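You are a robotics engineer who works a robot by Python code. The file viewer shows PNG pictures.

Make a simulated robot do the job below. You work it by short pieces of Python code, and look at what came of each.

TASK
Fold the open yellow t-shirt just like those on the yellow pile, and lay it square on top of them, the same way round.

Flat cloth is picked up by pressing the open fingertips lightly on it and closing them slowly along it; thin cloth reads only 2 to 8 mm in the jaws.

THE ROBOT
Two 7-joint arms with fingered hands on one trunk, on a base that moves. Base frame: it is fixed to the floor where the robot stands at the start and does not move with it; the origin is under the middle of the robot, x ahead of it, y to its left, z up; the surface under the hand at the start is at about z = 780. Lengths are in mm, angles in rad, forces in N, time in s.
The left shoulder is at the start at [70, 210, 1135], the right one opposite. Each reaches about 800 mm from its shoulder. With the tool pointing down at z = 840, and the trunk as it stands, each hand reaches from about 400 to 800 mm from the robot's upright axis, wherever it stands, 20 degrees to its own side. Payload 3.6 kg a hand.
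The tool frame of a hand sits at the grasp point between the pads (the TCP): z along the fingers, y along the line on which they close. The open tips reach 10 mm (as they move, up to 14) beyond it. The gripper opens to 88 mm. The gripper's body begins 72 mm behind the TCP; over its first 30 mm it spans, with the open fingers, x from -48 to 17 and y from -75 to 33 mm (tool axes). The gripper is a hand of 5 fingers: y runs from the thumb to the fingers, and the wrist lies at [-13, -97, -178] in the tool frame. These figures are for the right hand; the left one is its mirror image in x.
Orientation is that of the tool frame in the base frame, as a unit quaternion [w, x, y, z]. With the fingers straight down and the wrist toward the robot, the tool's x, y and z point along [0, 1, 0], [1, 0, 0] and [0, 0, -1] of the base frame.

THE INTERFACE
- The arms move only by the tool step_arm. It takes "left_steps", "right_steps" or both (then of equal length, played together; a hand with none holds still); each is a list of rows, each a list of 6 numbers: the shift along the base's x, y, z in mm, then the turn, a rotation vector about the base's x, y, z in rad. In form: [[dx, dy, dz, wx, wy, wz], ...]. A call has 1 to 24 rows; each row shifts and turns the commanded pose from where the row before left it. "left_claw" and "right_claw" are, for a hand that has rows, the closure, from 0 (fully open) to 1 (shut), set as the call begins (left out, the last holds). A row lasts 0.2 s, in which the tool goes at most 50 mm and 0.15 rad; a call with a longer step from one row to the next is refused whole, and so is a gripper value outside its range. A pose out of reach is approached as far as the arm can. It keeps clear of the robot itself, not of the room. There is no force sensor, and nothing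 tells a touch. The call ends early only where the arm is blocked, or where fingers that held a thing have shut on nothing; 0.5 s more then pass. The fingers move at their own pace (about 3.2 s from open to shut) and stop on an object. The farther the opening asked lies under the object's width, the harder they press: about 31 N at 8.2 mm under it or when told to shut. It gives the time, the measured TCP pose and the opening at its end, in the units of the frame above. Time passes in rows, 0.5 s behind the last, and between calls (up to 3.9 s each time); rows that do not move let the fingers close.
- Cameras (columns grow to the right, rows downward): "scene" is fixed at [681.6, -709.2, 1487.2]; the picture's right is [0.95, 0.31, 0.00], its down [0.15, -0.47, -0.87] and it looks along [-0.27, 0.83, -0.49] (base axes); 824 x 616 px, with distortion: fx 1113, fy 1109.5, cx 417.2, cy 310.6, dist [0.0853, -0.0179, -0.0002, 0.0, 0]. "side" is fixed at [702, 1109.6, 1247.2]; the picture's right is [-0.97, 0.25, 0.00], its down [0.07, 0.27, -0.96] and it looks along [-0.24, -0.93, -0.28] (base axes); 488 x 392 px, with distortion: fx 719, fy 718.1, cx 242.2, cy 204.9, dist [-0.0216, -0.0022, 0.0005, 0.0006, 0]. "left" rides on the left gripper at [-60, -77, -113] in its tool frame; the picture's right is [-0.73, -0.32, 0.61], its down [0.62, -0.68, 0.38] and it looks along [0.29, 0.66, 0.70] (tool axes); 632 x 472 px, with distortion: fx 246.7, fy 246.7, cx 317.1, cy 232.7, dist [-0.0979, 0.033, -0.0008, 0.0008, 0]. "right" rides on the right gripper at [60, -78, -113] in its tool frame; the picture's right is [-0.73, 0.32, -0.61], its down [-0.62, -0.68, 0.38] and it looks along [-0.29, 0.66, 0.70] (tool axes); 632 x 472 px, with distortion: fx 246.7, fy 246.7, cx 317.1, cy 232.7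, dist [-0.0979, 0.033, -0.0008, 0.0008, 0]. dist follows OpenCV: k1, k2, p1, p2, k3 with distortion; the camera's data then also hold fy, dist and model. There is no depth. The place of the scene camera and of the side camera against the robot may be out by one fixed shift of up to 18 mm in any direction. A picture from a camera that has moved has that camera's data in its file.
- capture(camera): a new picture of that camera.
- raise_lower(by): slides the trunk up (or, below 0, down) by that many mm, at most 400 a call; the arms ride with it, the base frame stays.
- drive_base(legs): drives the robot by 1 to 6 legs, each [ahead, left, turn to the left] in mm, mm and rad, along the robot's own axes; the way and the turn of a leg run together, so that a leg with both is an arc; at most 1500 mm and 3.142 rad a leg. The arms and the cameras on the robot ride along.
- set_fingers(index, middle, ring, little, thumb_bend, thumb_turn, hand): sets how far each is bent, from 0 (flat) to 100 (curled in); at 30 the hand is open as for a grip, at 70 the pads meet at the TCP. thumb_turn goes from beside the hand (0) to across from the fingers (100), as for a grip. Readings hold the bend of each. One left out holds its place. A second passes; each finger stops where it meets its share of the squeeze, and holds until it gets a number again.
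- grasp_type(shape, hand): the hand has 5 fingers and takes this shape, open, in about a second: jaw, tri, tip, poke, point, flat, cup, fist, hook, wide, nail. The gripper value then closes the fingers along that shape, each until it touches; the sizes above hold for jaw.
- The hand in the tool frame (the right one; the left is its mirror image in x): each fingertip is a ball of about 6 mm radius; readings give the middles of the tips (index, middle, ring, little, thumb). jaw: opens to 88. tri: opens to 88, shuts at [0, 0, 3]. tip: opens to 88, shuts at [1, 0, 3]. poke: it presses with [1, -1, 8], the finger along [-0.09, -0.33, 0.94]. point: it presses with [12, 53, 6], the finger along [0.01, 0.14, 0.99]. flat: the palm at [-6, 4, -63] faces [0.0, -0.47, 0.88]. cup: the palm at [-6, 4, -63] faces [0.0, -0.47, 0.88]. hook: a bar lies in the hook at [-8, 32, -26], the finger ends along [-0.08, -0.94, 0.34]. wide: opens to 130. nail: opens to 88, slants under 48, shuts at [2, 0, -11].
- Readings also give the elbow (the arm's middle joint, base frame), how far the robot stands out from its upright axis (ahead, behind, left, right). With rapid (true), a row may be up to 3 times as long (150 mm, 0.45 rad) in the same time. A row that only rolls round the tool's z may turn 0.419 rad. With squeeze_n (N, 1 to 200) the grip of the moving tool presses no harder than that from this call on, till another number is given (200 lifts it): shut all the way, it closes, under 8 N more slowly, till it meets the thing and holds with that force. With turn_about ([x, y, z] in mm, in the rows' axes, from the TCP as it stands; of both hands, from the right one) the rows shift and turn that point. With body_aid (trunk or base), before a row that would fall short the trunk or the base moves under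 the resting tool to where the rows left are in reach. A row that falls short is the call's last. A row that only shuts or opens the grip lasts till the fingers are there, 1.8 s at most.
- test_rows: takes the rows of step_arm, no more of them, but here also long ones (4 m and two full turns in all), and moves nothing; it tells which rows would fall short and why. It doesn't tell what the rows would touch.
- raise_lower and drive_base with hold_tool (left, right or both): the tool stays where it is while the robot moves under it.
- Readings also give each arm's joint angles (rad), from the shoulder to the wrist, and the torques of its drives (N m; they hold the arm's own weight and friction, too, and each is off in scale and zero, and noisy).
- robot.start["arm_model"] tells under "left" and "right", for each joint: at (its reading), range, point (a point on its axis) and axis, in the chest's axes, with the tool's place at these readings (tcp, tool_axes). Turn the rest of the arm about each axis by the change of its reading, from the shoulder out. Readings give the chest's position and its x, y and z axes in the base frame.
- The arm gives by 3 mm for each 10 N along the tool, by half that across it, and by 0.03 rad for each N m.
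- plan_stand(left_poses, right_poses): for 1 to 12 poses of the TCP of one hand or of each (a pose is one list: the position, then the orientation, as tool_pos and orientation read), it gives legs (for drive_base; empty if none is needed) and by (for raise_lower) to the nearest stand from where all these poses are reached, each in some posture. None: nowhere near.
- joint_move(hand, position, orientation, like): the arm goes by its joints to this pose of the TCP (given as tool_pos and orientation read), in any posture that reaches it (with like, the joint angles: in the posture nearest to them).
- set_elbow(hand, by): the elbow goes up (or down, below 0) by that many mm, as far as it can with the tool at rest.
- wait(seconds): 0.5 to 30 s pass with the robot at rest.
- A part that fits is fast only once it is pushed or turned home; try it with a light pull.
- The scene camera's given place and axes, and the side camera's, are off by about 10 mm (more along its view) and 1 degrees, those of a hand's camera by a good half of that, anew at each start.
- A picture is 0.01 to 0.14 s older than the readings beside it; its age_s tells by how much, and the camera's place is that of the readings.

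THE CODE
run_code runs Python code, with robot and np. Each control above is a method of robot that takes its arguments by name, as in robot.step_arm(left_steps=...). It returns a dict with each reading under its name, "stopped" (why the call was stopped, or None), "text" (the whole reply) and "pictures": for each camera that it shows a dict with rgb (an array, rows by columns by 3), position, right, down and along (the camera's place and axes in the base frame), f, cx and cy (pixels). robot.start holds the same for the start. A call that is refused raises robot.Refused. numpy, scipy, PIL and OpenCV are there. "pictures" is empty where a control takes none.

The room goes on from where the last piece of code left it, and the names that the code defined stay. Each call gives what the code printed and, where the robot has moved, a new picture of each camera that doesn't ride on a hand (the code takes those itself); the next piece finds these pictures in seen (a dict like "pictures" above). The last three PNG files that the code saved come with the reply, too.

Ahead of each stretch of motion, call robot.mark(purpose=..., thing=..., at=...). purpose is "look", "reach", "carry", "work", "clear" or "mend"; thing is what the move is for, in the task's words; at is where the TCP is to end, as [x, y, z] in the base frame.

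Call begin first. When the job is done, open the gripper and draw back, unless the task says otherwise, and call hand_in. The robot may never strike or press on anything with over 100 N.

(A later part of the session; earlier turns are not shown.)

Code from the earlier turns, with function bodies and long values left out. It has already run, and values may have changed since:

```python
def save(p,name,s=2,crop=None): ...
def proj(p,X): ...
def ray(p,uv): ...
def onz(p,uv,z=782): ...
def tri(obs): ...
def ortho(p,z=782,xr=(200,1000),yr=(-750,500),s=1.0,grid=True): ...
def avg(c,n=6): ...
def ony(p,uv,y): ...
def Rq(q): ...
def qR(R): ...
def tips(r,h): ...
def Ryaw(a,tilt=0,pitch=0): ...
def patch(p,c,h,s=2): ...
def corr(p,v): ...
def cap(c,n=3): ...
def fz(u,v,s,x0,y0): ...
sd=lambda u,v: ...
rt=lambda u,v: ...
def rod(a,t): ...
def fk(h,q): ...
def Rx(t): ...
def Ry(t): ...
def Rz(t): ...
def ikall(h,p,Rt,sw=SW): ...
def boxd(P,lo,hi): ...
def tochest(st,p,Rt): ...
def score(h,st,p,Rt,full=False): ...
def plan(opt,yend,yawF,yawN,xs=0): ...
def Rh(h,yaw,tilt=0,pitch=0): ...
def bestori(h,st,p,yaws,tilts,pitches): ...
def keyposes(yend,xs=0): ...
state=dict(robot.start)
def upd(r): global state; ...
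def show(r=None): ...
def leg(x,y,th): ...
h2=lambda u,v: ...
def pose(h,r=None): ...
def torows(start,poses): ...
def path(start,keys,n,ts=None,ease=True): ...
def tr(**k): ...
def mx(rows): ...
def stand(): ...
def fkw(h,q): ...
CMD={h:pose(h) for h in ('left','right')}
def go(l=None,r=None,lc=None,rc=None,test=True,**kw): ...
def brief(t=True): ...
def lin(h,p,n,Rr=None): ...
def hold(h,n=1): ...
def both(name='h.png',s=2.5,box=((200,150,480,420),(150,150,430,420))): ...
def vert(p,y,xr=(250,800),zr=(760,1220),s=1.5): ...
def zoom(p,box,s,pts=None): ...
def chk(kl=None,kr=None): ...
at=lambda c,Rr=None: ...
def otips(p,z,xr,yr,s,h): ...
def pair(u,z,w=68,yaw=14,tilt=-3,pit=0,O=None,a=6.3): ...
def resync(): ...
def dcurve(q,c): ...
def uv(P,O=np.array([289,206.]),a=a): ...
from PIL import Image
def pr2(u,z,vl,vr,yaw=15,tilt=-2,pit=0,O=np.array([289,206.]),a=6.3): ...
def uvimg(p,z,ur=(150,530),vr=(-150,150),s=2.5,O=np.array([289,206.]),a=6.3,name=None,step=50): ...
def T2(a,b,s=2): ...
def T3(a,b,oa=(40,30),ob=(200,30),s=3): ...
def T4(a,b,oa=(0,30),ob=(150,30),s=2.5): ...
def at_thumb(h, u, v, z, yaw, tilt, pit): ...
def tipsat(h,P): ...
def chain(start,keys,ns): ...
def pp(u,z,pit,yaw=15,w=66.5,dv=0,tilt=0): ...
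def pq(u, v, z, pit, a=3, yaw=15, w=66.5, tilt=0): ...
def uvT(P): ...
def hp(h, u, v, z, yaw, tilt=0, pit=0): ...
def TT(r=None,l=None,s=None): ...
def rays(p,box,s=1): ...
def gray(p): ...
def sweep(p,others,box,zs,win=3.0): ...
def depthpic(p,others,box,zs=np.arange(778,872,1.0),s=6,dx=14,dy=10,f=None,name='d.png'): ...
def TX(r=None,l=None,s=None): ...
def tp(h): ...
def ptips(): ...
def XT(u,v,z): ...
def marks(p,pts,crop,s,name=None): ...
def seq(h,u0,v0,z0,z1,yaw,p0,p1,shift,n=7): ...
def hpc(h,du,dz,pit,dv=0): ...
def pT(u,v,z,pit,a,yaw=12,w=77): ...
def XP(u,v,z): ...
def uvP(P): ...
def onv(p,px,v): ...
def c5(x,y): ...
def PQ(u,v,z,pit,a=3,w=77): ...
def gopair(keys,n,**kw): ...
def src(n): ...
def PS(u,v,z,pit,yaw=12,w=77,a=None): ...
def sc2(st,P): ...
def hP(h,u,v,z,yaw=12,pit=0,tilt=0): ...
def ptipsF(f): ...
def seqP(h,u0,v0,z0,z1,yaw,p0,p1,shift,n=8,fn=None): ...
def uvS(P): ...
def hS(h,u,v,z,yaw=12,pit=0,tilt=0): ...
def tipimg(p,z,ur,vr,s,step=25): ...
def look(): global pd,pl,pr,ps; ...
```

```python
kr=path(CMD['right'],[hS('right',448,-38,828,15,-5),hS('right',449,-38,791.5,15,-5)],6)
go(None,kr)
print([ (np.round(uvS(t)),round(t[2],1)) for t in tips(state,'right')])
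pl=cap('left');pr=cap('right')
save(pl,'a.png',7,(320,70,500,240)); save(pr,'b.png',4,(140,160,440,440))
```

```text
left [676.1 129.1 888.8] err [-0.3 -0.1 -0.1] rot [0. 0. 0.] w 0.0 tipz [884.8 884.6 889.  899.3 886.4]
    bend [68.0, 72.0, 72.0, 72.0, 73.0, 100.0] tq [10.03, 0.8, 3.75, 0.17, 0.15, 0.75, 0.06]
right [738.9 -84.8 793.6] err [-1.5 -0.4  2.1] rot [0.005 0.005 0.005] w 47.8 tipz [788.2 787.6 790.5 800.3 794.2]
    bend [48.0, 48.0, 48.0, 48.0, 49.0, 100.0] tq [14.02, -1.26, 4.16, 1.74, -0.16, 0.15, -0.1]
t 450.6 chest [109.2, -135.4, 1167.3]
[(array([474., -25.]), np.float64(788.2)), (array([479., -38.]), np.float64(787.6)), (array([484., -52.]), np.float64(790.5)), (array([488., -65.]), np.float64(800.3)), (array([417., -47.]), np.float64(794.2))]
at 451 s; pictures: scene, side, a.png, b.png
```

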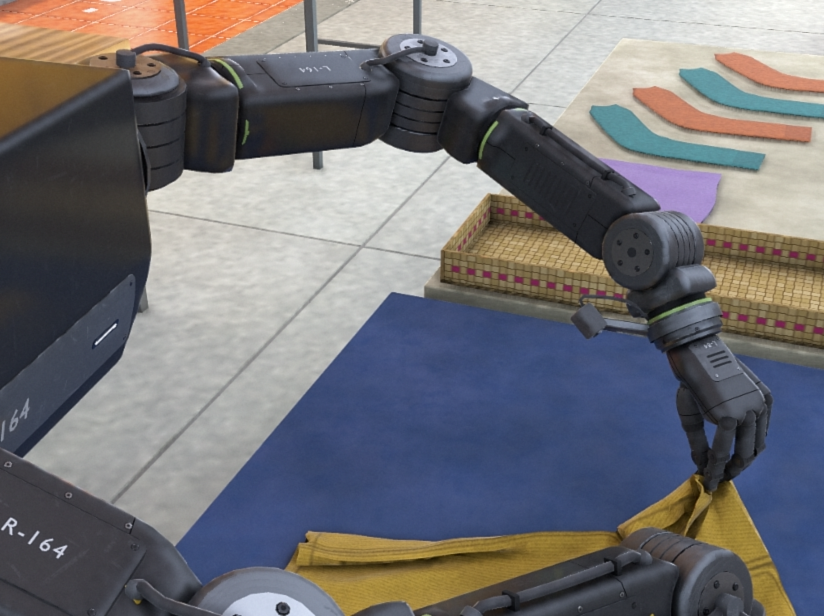

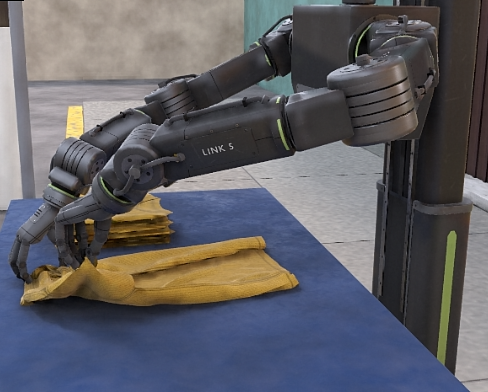

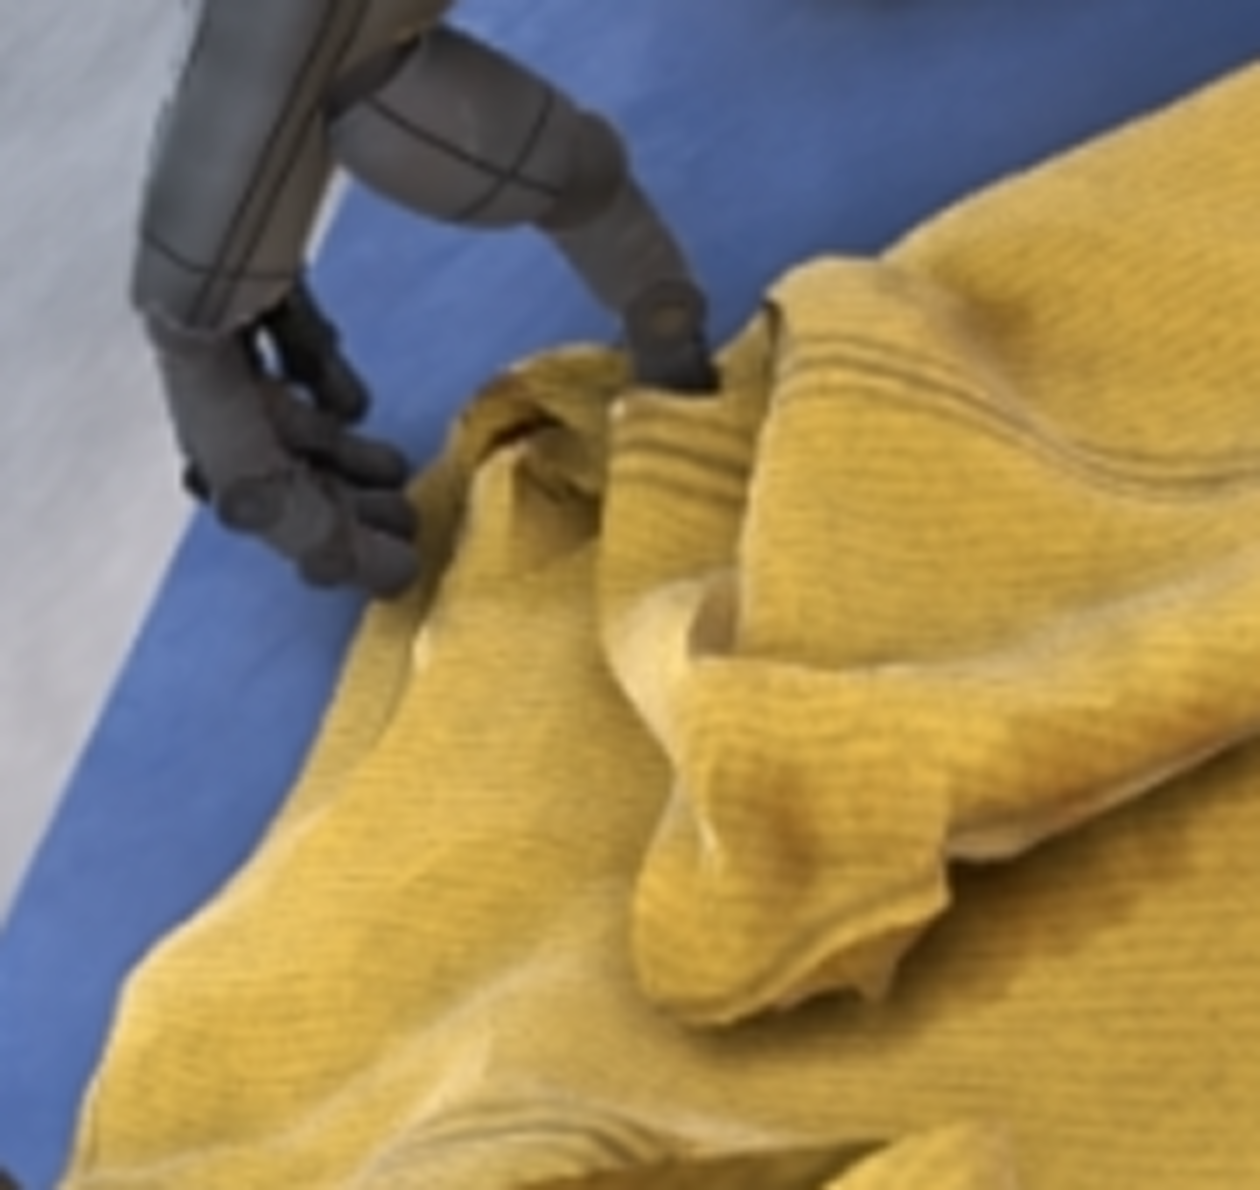

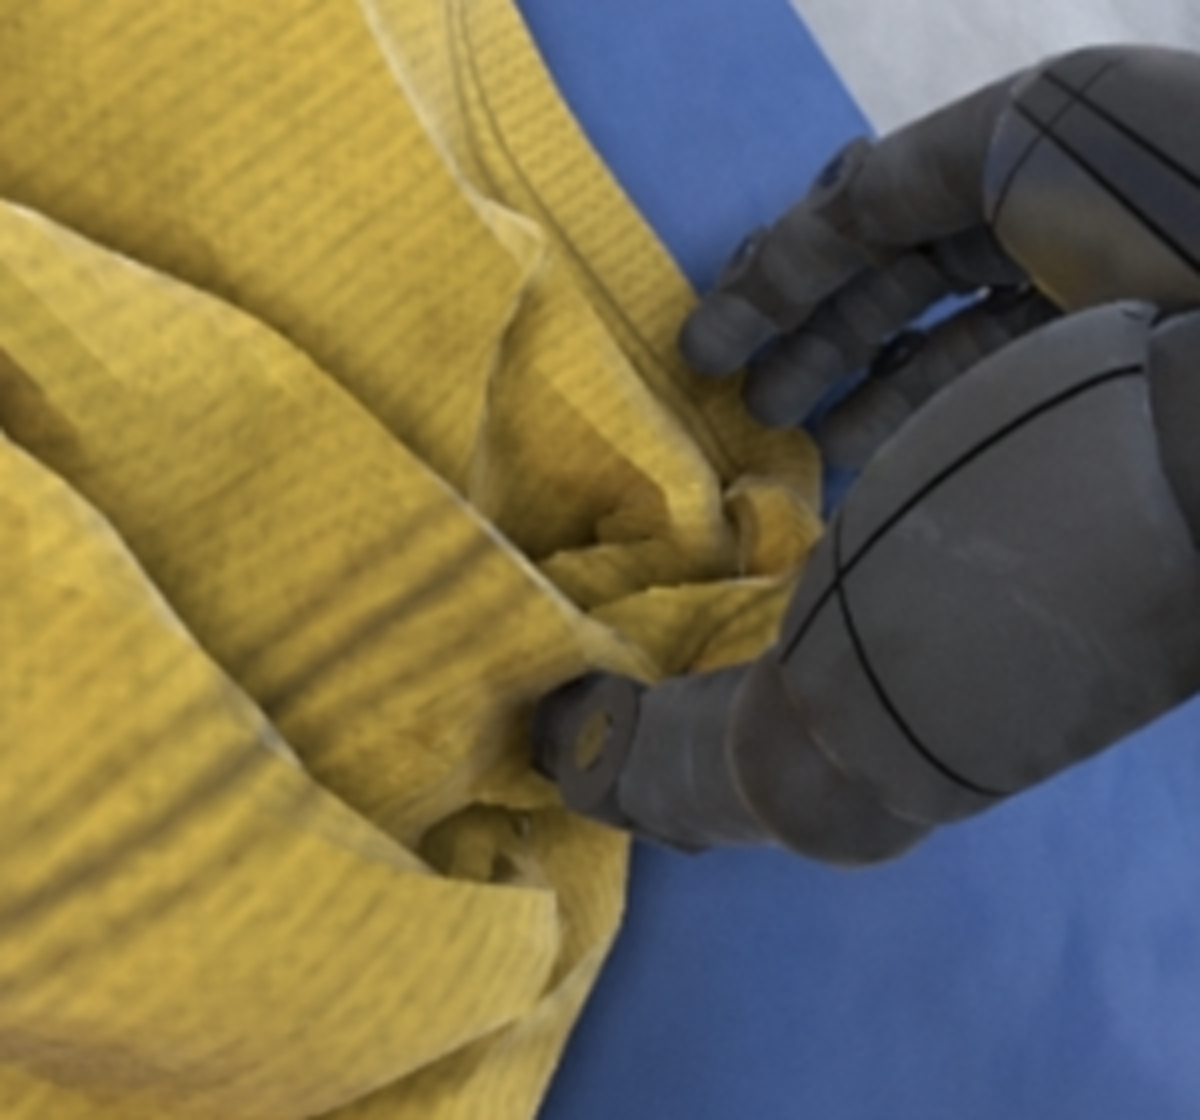

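```python
kr=path(CMD['right'],[hS('right',476,-40,790.5,20,-4.5)],5,ease=False)
go(None,kr)
kr=path(CMD['right'],[hS('right',489,-47,790,36,-4)],4,ease=False)
go(None,kr,rc=0.66)
print([ (np.round(uvS(t)),round(t[2],1)) for t in tips(state,'right')])
pl=cap('left');pr=cap('right')
save(pl,'a.png',6,(300,70,540,260)); save(pr,'b.png',3.5,(80,120,440,460))
```

```text
left [676.2 129.1 888.7] err [-0.2 -0.1 -0.2] rot [0. 0. 0.] w 0.0 tipz [884.7 884.5 888.9 899.2 886.3]
    bend [68.0, 72.0, 72.0, 72.0, 73.0, 100.0] tq [10.71, 1.36, 3.86, 0.44, 0.07, 0.76, 0.11]
right [765.4 -84.4 792. ] err [-2.   0.6  1.5] rot [0.006 0.009 0.01 ] w 30.5 tipz [787.7 787.6 790.1 800.4 792.1]
    bend [60.0, 58.0, 62.0, 62.0, 55.0, 100.0] tq [14.81, -0.24, 2.57, 1.7, -0.35, 0.17, 0.06]
t 452.2 chest [109.0, -135.3, 1167.2]
left [675.4 129.1 889.1] err [-1.  -0.1  0.2] rot [0. 0. 0.] w 0.0 tipz [885.1 884.9 889.3 899.6 886.7]
    bend [68.0, 72.0, 72.0, 72.0, 73.0, 100.0] tq [10.01, 0.91, 3.86, 0.33, 0.18, 0.63, 0.07]
right [779.5 -90.  792.1] err [-1.3  1.3  2.1] rot [0.004 0.011 0.009] w 28.2 tipz [787.3 787.3 789.5 799.8 790.8]
    bend [58.0, 57.0, 56.0, 56.0, 57.0, 100.0] tq [15.47, -0.01, 1.24, 0.91, -0.37, 0.9, -0.07]
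t 453.7 chest [107.5, -135.2, 1167.2]
[(array([500., -30.]), np.float64(787.3)), (array([510., -42.]), np.float64(787.3)), (array([518., -52.]), np.float64(789.5)), (array([528., -60.]), np.float64(799.8)), (array([470., -58.]), np.float64(790.8))]
at 454 s; pictures: scene, side, a.png, b.png
```

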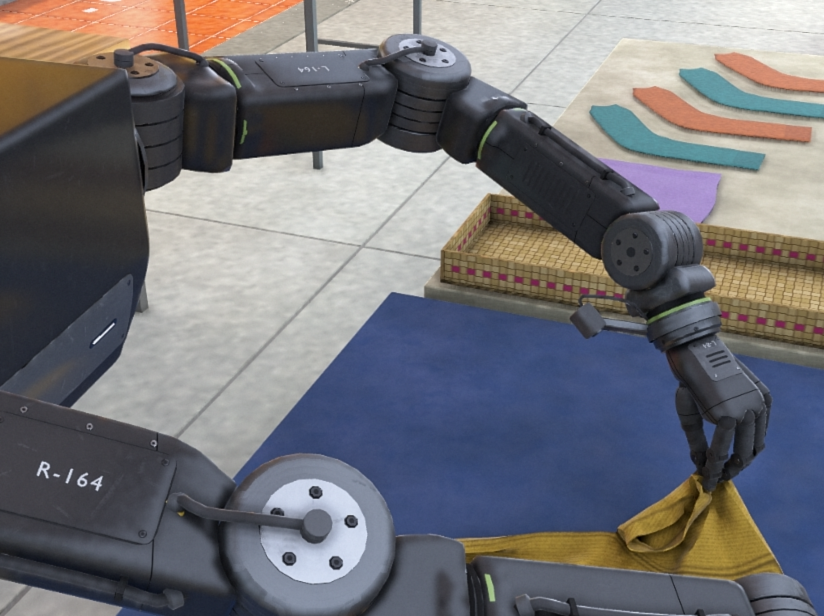

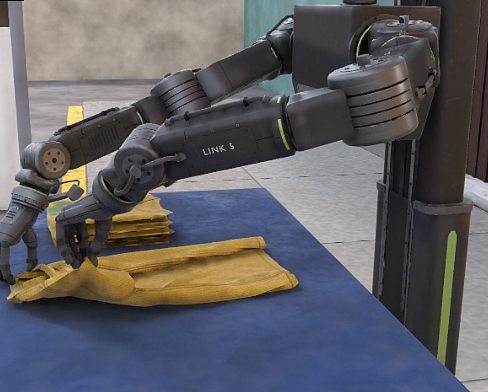

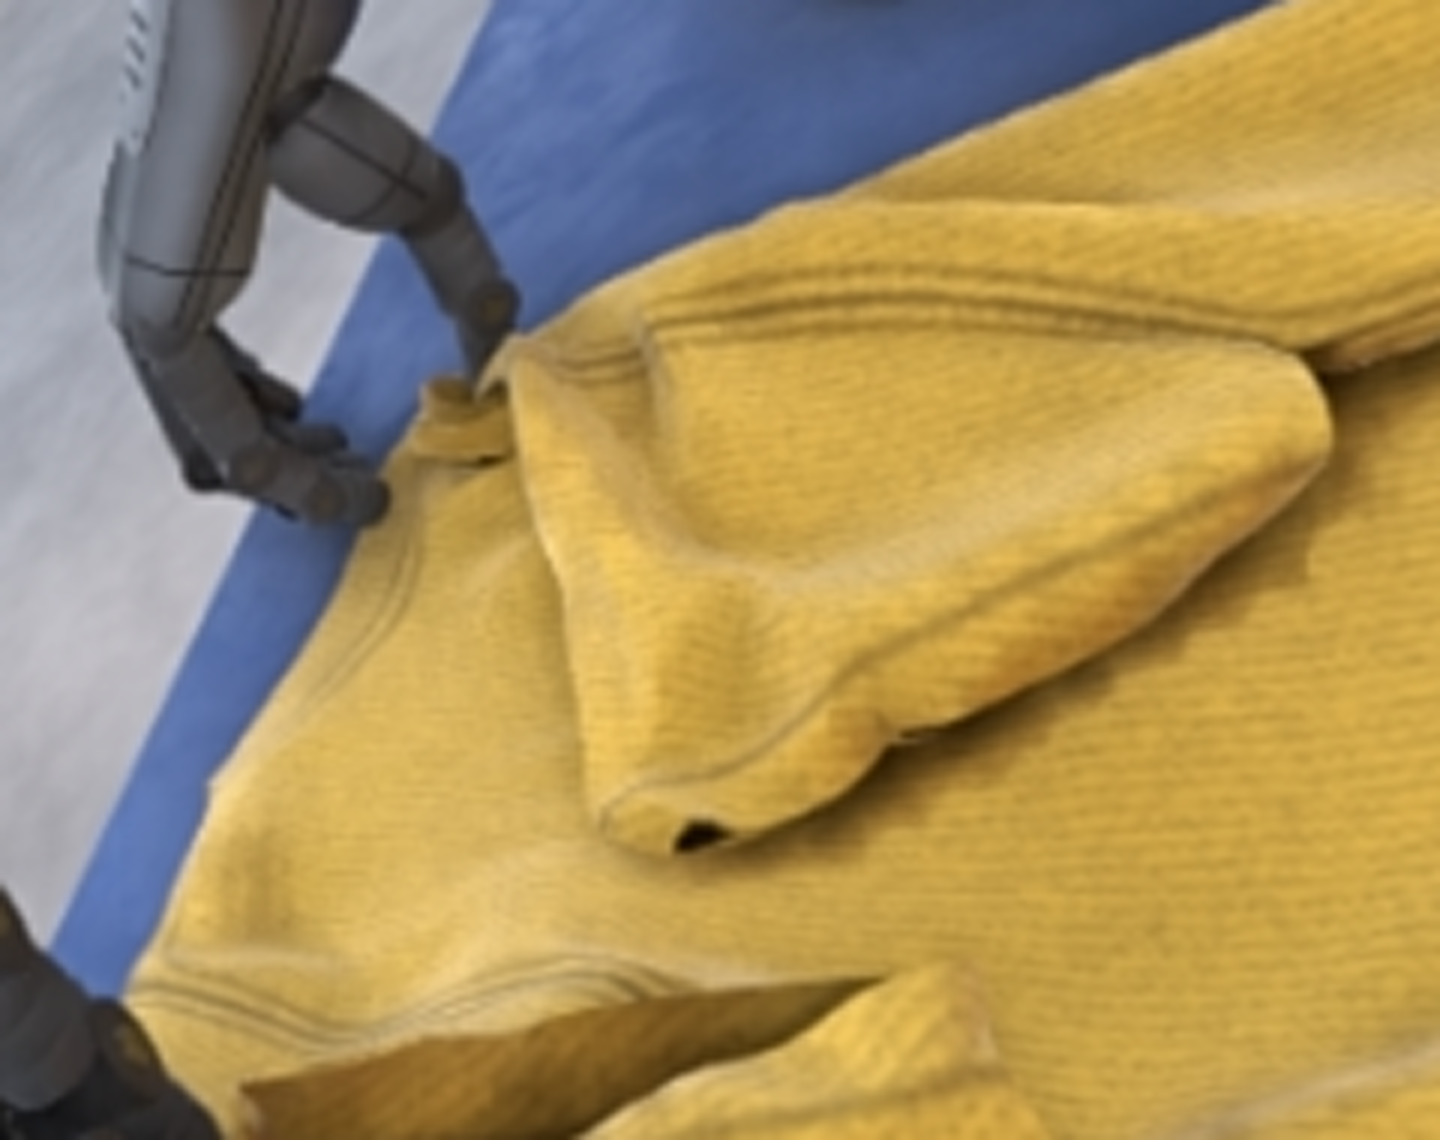

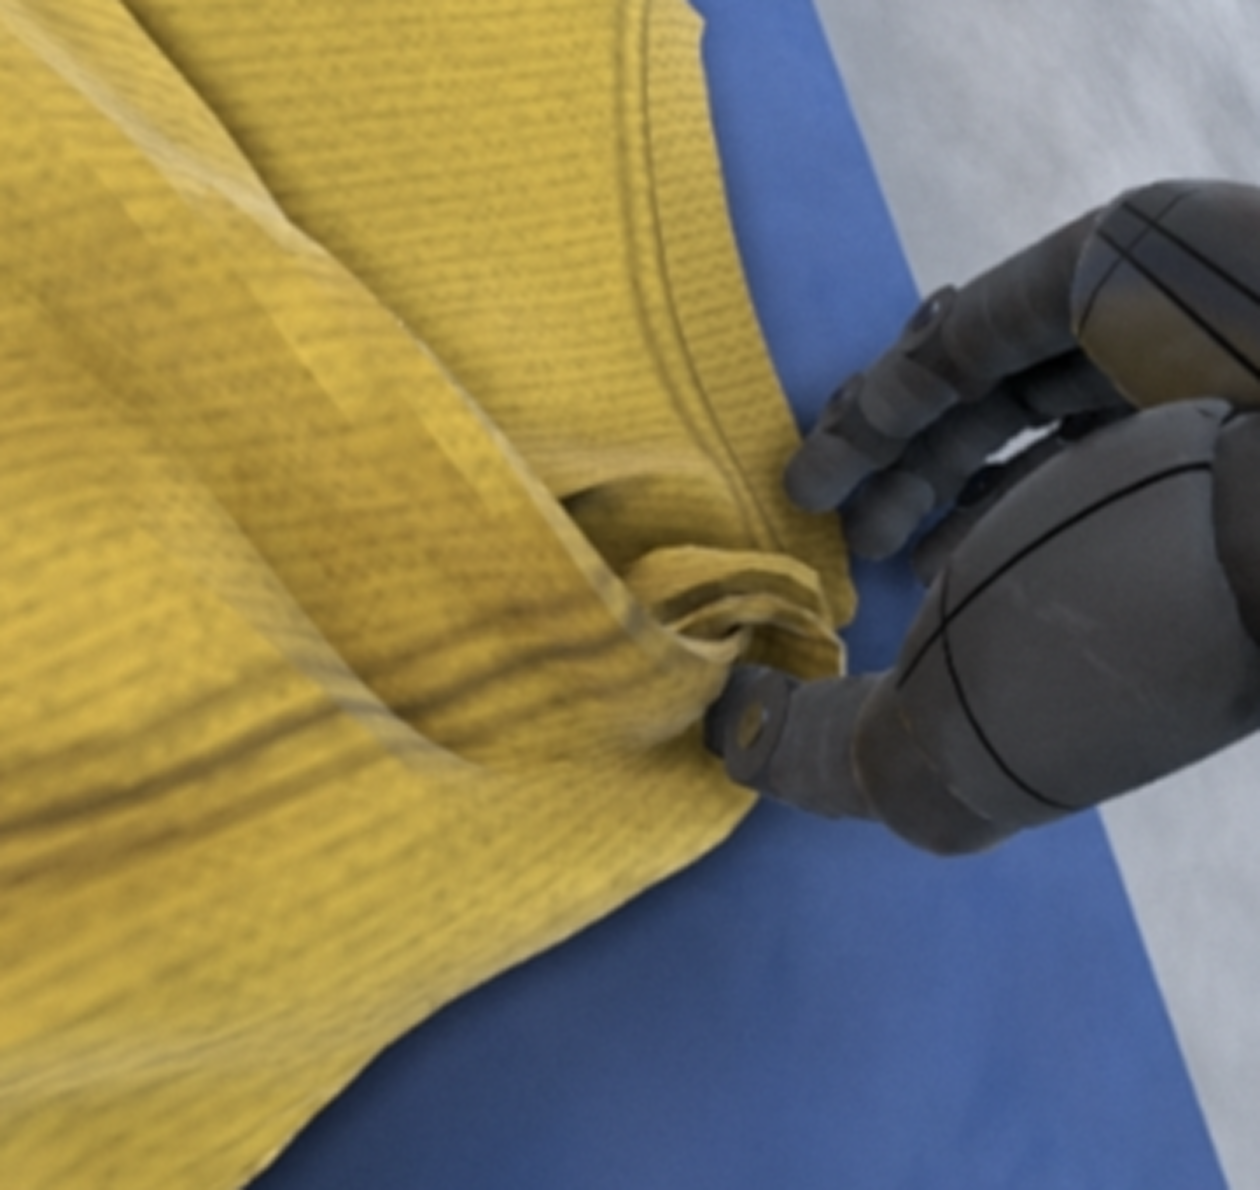

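```python
kr=path(CMD['right'],[hS('right',490,-49,793.2,36,4),hS('right',496,-60,793.2,36,4)],4,ease=False)
go(None,kr)
print([ (np.round(uvS(t)),round(t[2],1)) for t in tips(state,'right')])
robot.mark(purpose='clear',thing='yellow t-shirt',at=list(map(float,hS('right',400,-190,925,45,10)[0])))
kr=path(CMD['right'],[hS('right',496,-61,825,36,5),hS('right',465,-110,890,40,8),hS('right',400,-190,925,45,10)],10)
print(chk(None,kr))
go(None,kr)
look()
a=tipimg(pl,794,(200,540),(-200,200),2.0); b=tipimg(pr,794,(200,540),(-200,200),2.0)
Image.fromarray(np.hstack([a,b])).save('a.png')
```

```text
left [676.4 129.1 888.6] err [ 0.  -0.1 -0.3] rot [0. 0. 0.] w 0.0 tipz [884.6 884.4 888.8 899.1 886.2]
    bend [68.0, 72.0, 72.0, 72.0, 73.0, 100.0] tq [10.34, 1.01, 3.85, 0.36, 0.14, 0.66, 0.07]
right [ 786.3 -104.   793.3] err [-2.2 -0.   0.1] rot [-0.002  0.012  0.008] w 30.0 tipz [791.6 790.  793.6 804.3 789. ]
    bend [57.0, 56.0, 57.0, 57.0, 57.0, 100.0] tq [17.11, -0.56, 3.73, 2.74, 0.05, 0.45, 0.0]
t 458.7 chest [109.7, -135.5, 1165.8]
[(array([508., -43.]), np.float64(791.6)), (array([517., -54.]), np.float64(790.0)), (array([524., -66.]), np.float64(793.6)), (array([533., -76.]), np.float64(804.3)), (array([475., -74.]), np.float64(789.0))]
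every row is in reach
left [676.3 128.5 888.7] err [-0.1 -0.7 -0.2] rot [0. 0. 0.] w 0.0 tipz [884.7 884.5 888.9 899.2 886.3]
    bend [68.0, 72.0, 72.0, 72.0, 73.0, 100.0] tq [10.57, 1.16, 3.81, 0.33, 0.12, 0.78, 0.12]
right [ 697.3 -238.8  925.2] err [-2.1  0.   0.2] rot [-0.001  0.011  0.005] w 29.8 tipz [925.8 924.3 927.6 938.5 918.9]
    bend [57.0, 56.0, 57.0, 57.0, 57.0, 100.0] tq [13.3, 1.33, 6.52, 1.92, 0.15, 0.73, -0.05]
t 461.9 chest [109.4, -136.5, 1165.3]
at 463 s; pictures: scene, side, b.png, c.png, a.png
```

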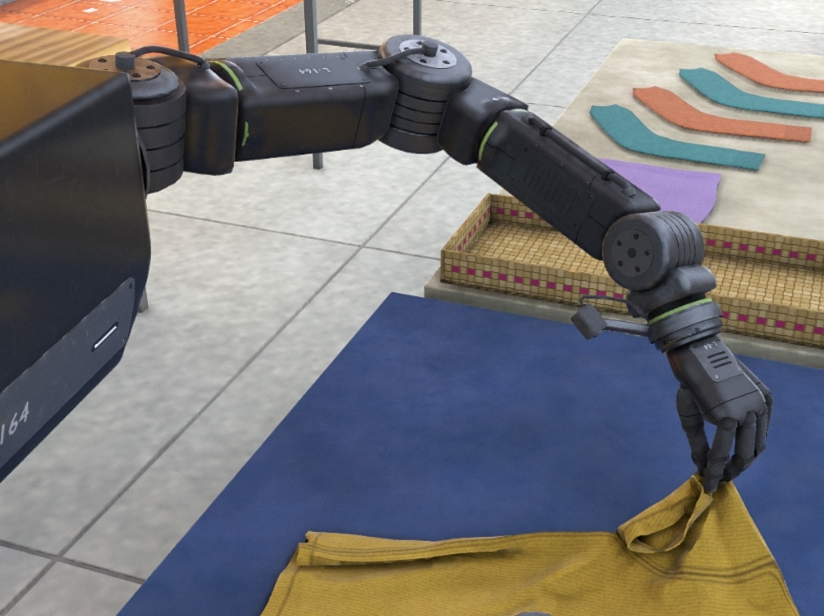

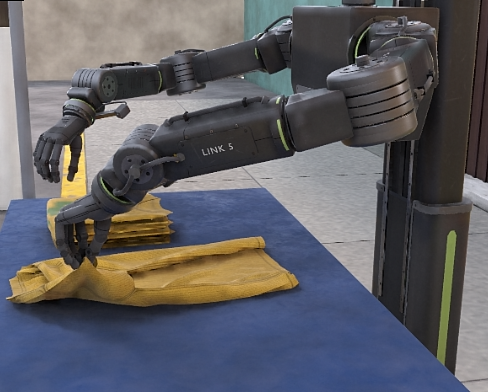

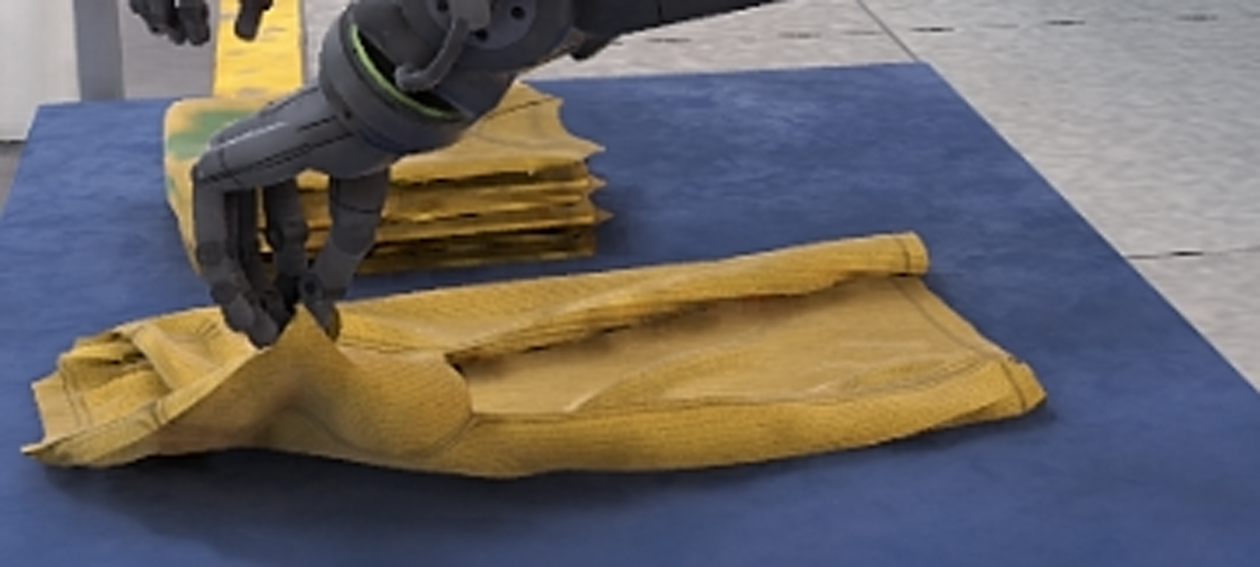

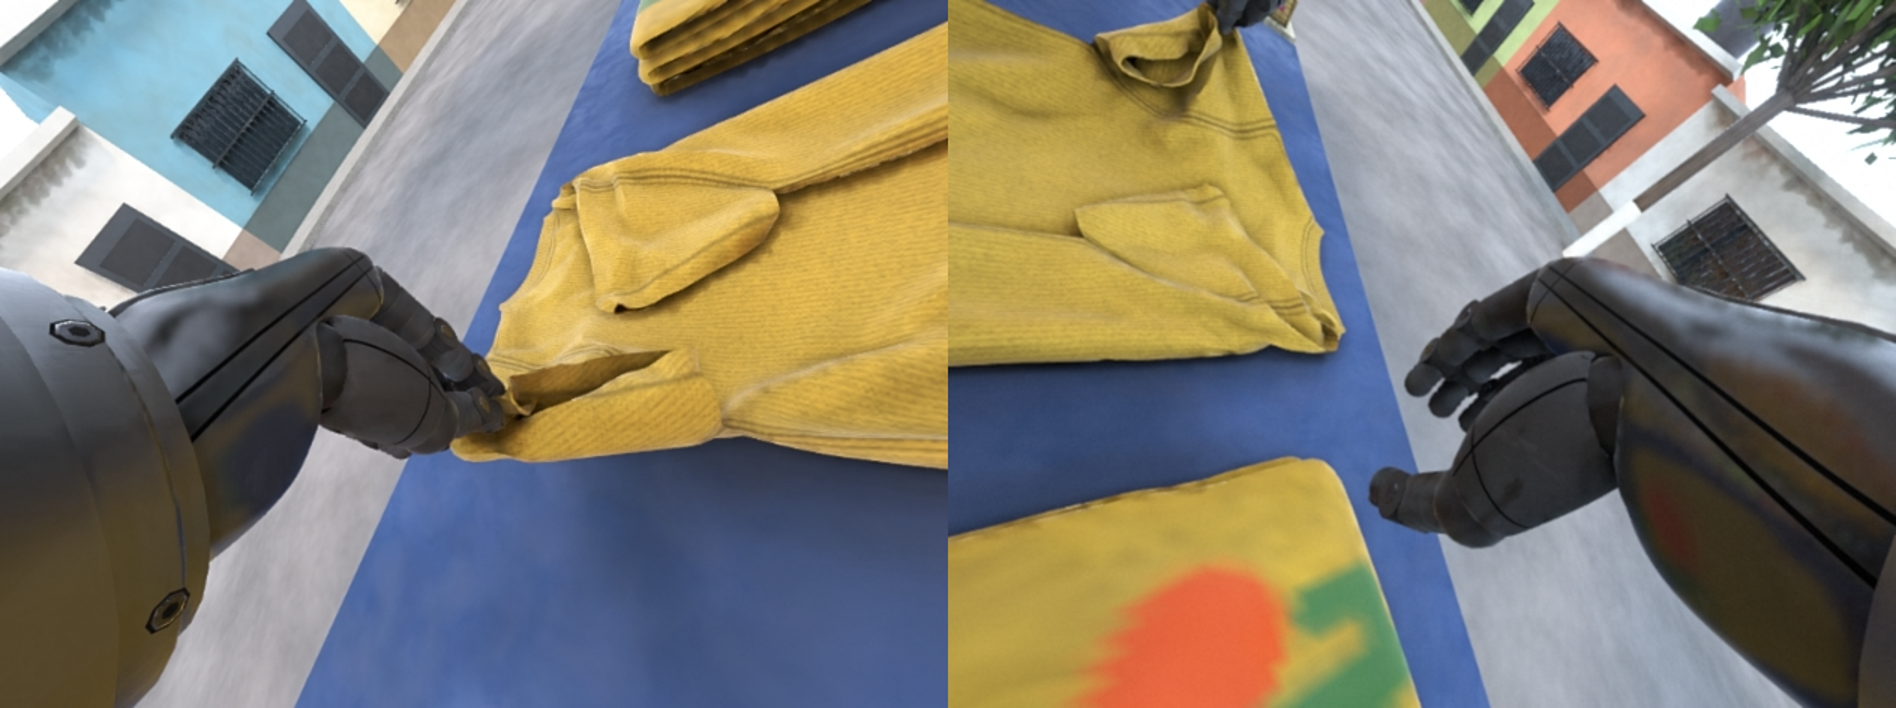

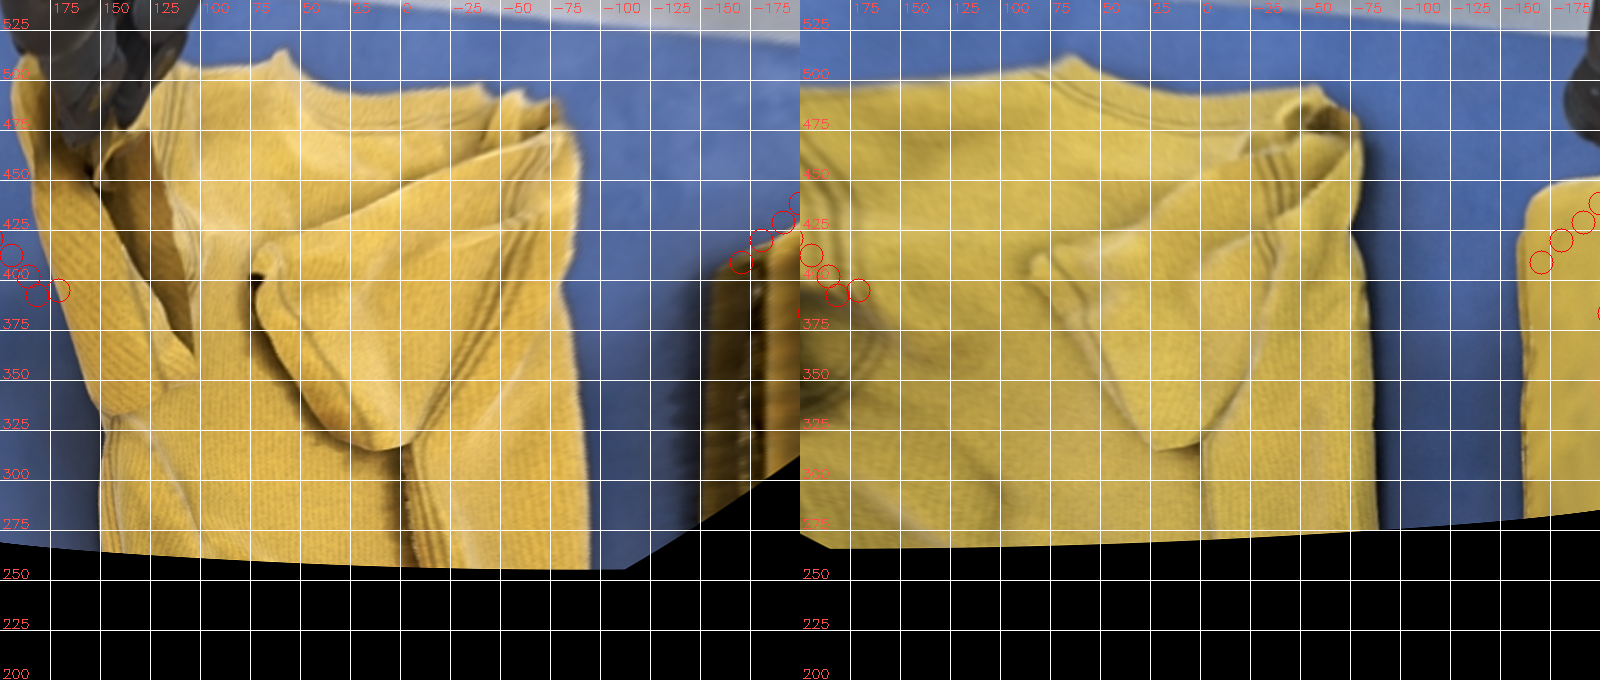

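```python
robot.mark(purpose='work',thing='left sleeve of the yellow t-shirt',at=list(map(float,hS('left',388,-68,812,25,3)[0])))
kl=path(CMD['left'],[hS('left',397,100,930,45,8),hS('left',394,18,915,42,7),hS('left',386,-34,868,36,5),hS('left',386,-50,838,30,3)],14)
print(chk(kl,None))
go(kl,None)
look()
a=tipimg(pl,800,(200,540),(-200,200),2.0); b=tipimg(pr,796,(200,540),(-200,200),2.0)
Image.fromarray(np.hstack([a,b])).save('b.png')
```

```text
every row is in reach
left [ 677.7 -100.6  837.7] err [-0.4 -0.9 -0.3] rot [-0.001  0.003  0.001] w 0.0 tipz [833.4 833.6 837.8 848.1 835.6]
    bend [68.0, 72.0, 72.0, 72.0, 73.0, 100.0] tq [12.42, 0.62, 3.67, 0.99, -0.22, 0.44, 0.09]
right [ 697.5 -239.7  924.9] err [-1.9 -0.9 -0.1] rot [-0.002  0.009  0.005] w 29.8 tipz [925.5 924.  927.4 938.3 918.6]
    bend [57.0, 56.0, 57.0, 57.0, 57.0, 100.0] tq [13.67, 1.98, 6.8, 1.71, -0.03, 0.64, 0.0]
t 467.5 chest [109.7, -137.5, 1166.5]
at 468 s; pictures: scene, side, a.png, c.png, b.png
```

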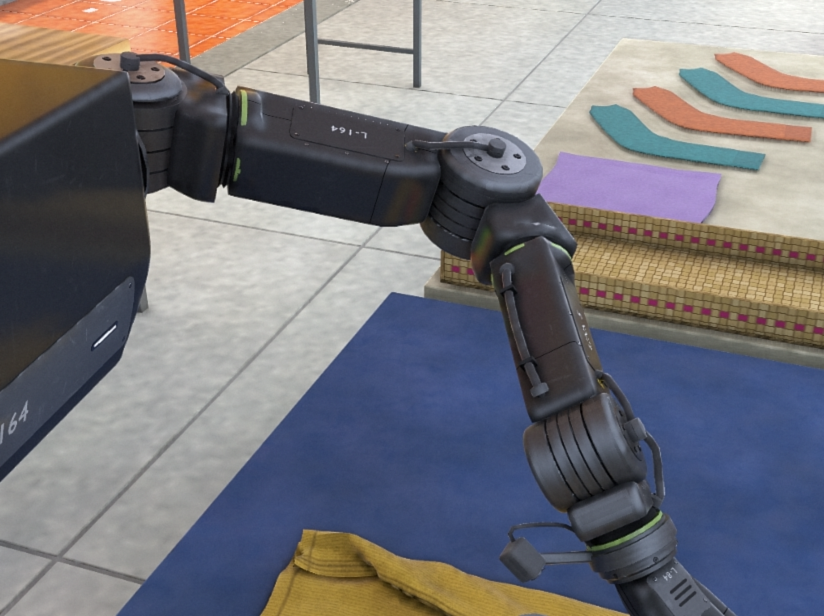

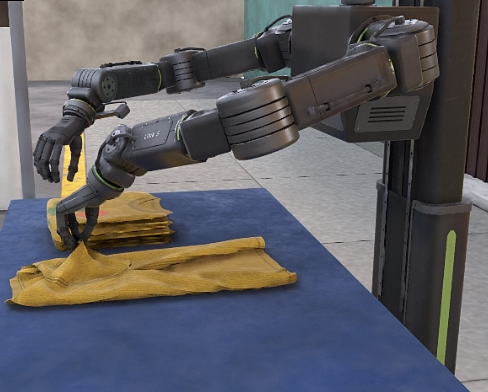

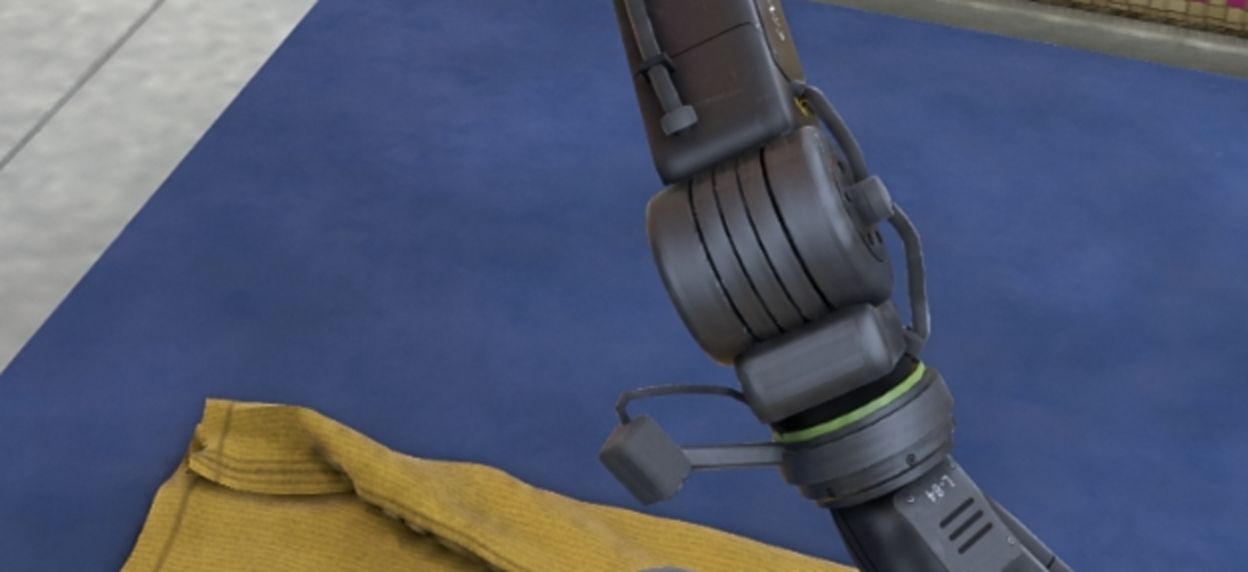

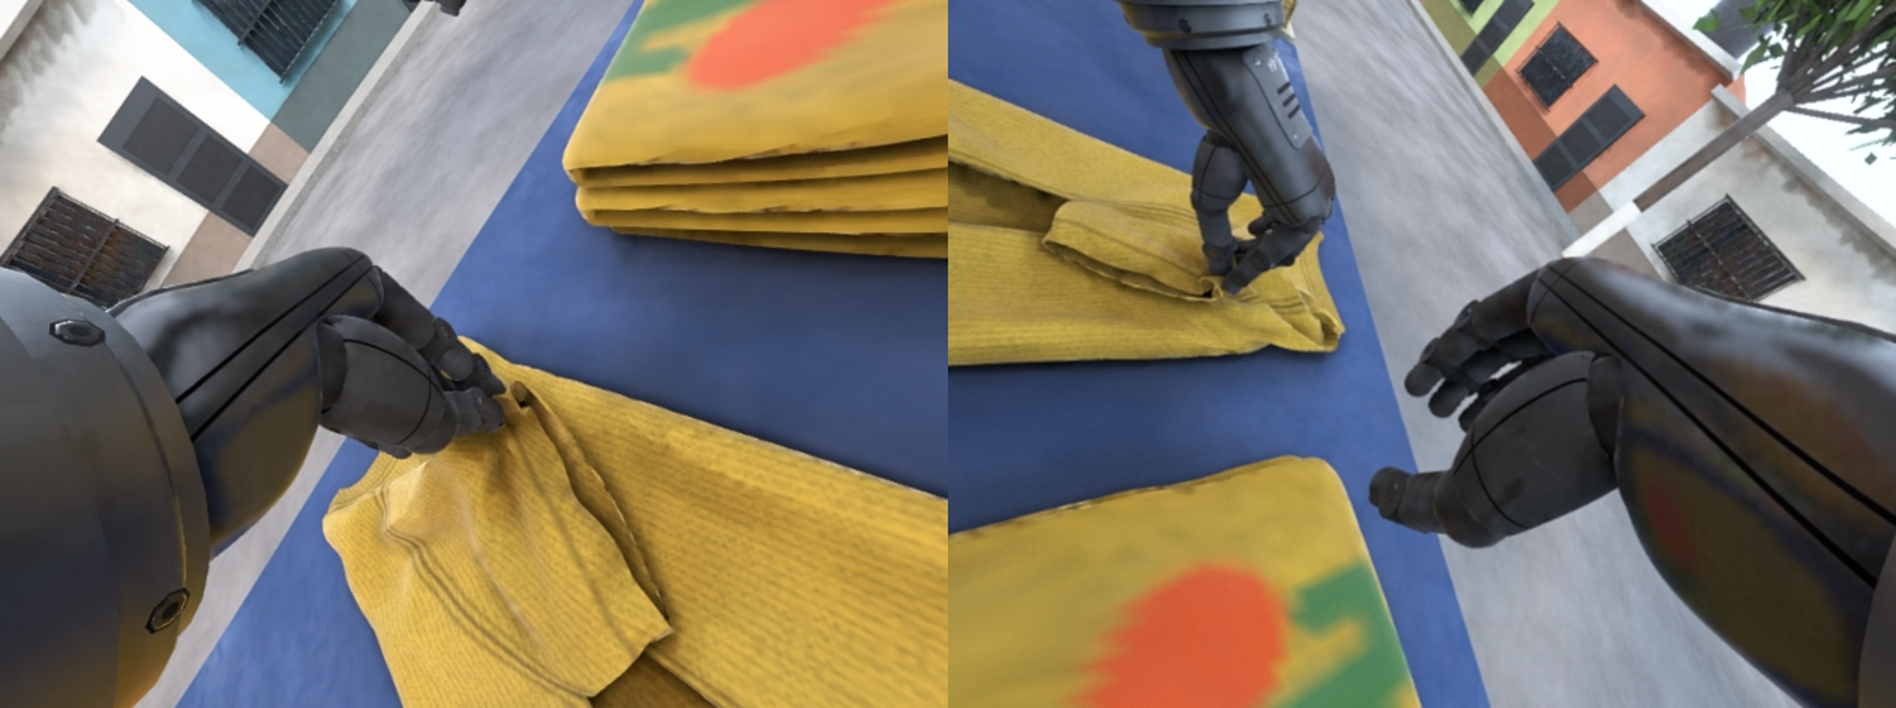

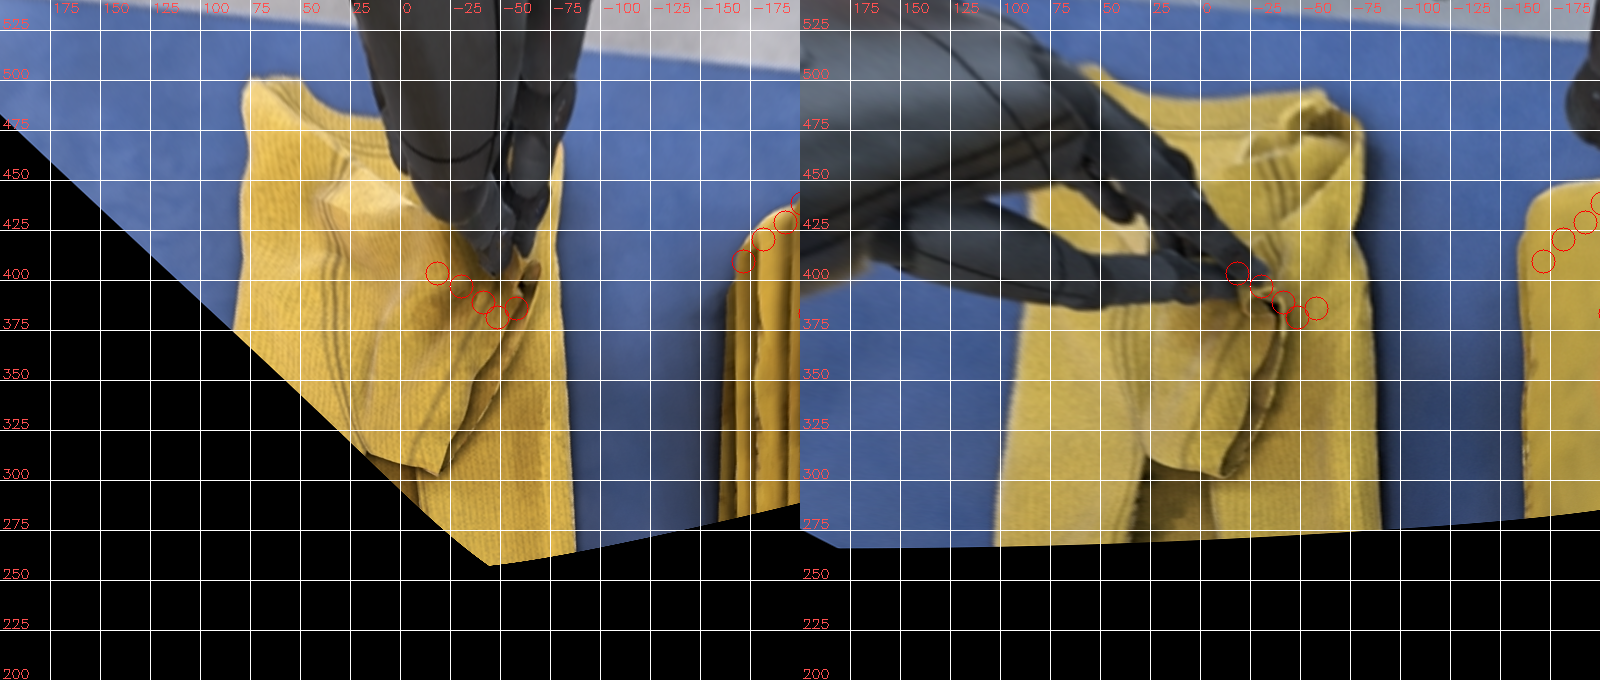

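```python
kl=path(CMD['left'],[hS('left',390,-64,812,25,3)],4)
go(kl,None)
robot.mark(purpose='clear',thing='left sleeve of the yellow t-shirt',at=list(map(float,hS('left',430,60,880,15,3)[0])))
kl=hold('left',3)+path(CMD['left'],[hS('left',392,-65,835,25,3)],3,ease=False)
go(kl,None,lc=0.68)
pl=cap('left');pr=cap('right')
Image.fromarray(np.hstack([np.uint8(pl['rgb']),np.uint8(pr['rgb'])])).resize((1896,708),Image.BICUBIC).save('c.png')
```

```text
left [ 682.1 -114.5  811.1] err [-0.7 -1.  -0.9] rot [ 0.     0.002 -0.002] w 0.0 tipz [806.8 807.  811.3 821.6 809.2]
    bend [68.0, 72.0, 72.0, 72.0, 73.0, 100.0] tq [12.08, -0.13, 3.46, 1.13, -0.26, 0.32, 0.13]
right [ 697.5 -239.8  925. ] err [-1.9 -1.  -0. ] rot [-0.002  0.009  0.005] w 29.8 tipz [925.6 924.1 927.5 938.4 918.7]
    bend [57.0, 56.0, 57.0, 57.0, 57.0, 100.0] tq [13.35, 1.9, 6.92, 2.36, -0.05, 0.65, -0.08]
t 469.4 chest [109.7, -137.6, 1165.4]
left [ 685.1 -115.7  834.7] err [ 0.2 -1.3 -0.3] rot [ 0.002  0.    -0.002] w 29.0 tipz [832.3 832.1 835.4 845.7 831.8]
    bend [57.0, 57.0, 57.0, 57.0, 57.0, 100.0] tq [12.63, 0.69, 3.68, 0.87, -0.22, 0.3, 0.13]
right [ 697.5 -239.8  924.9] err [-1.9 -1.  -0.1] rot [-0.002  0.009  0.005] w 29.8 tipz [925.5 924.  927.4 938.3 918.6]
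    bend [57.0, 56.0, 57.0, 57.0, 57.0, 100.0] tq [13.62, 1.52, 6.88, 1.76, -0.01, 0.66, 0.01]
t 471.8 chest [109.7, -137.6, 1165.4]
at 472 s; pictures: scene, side, c.png
```

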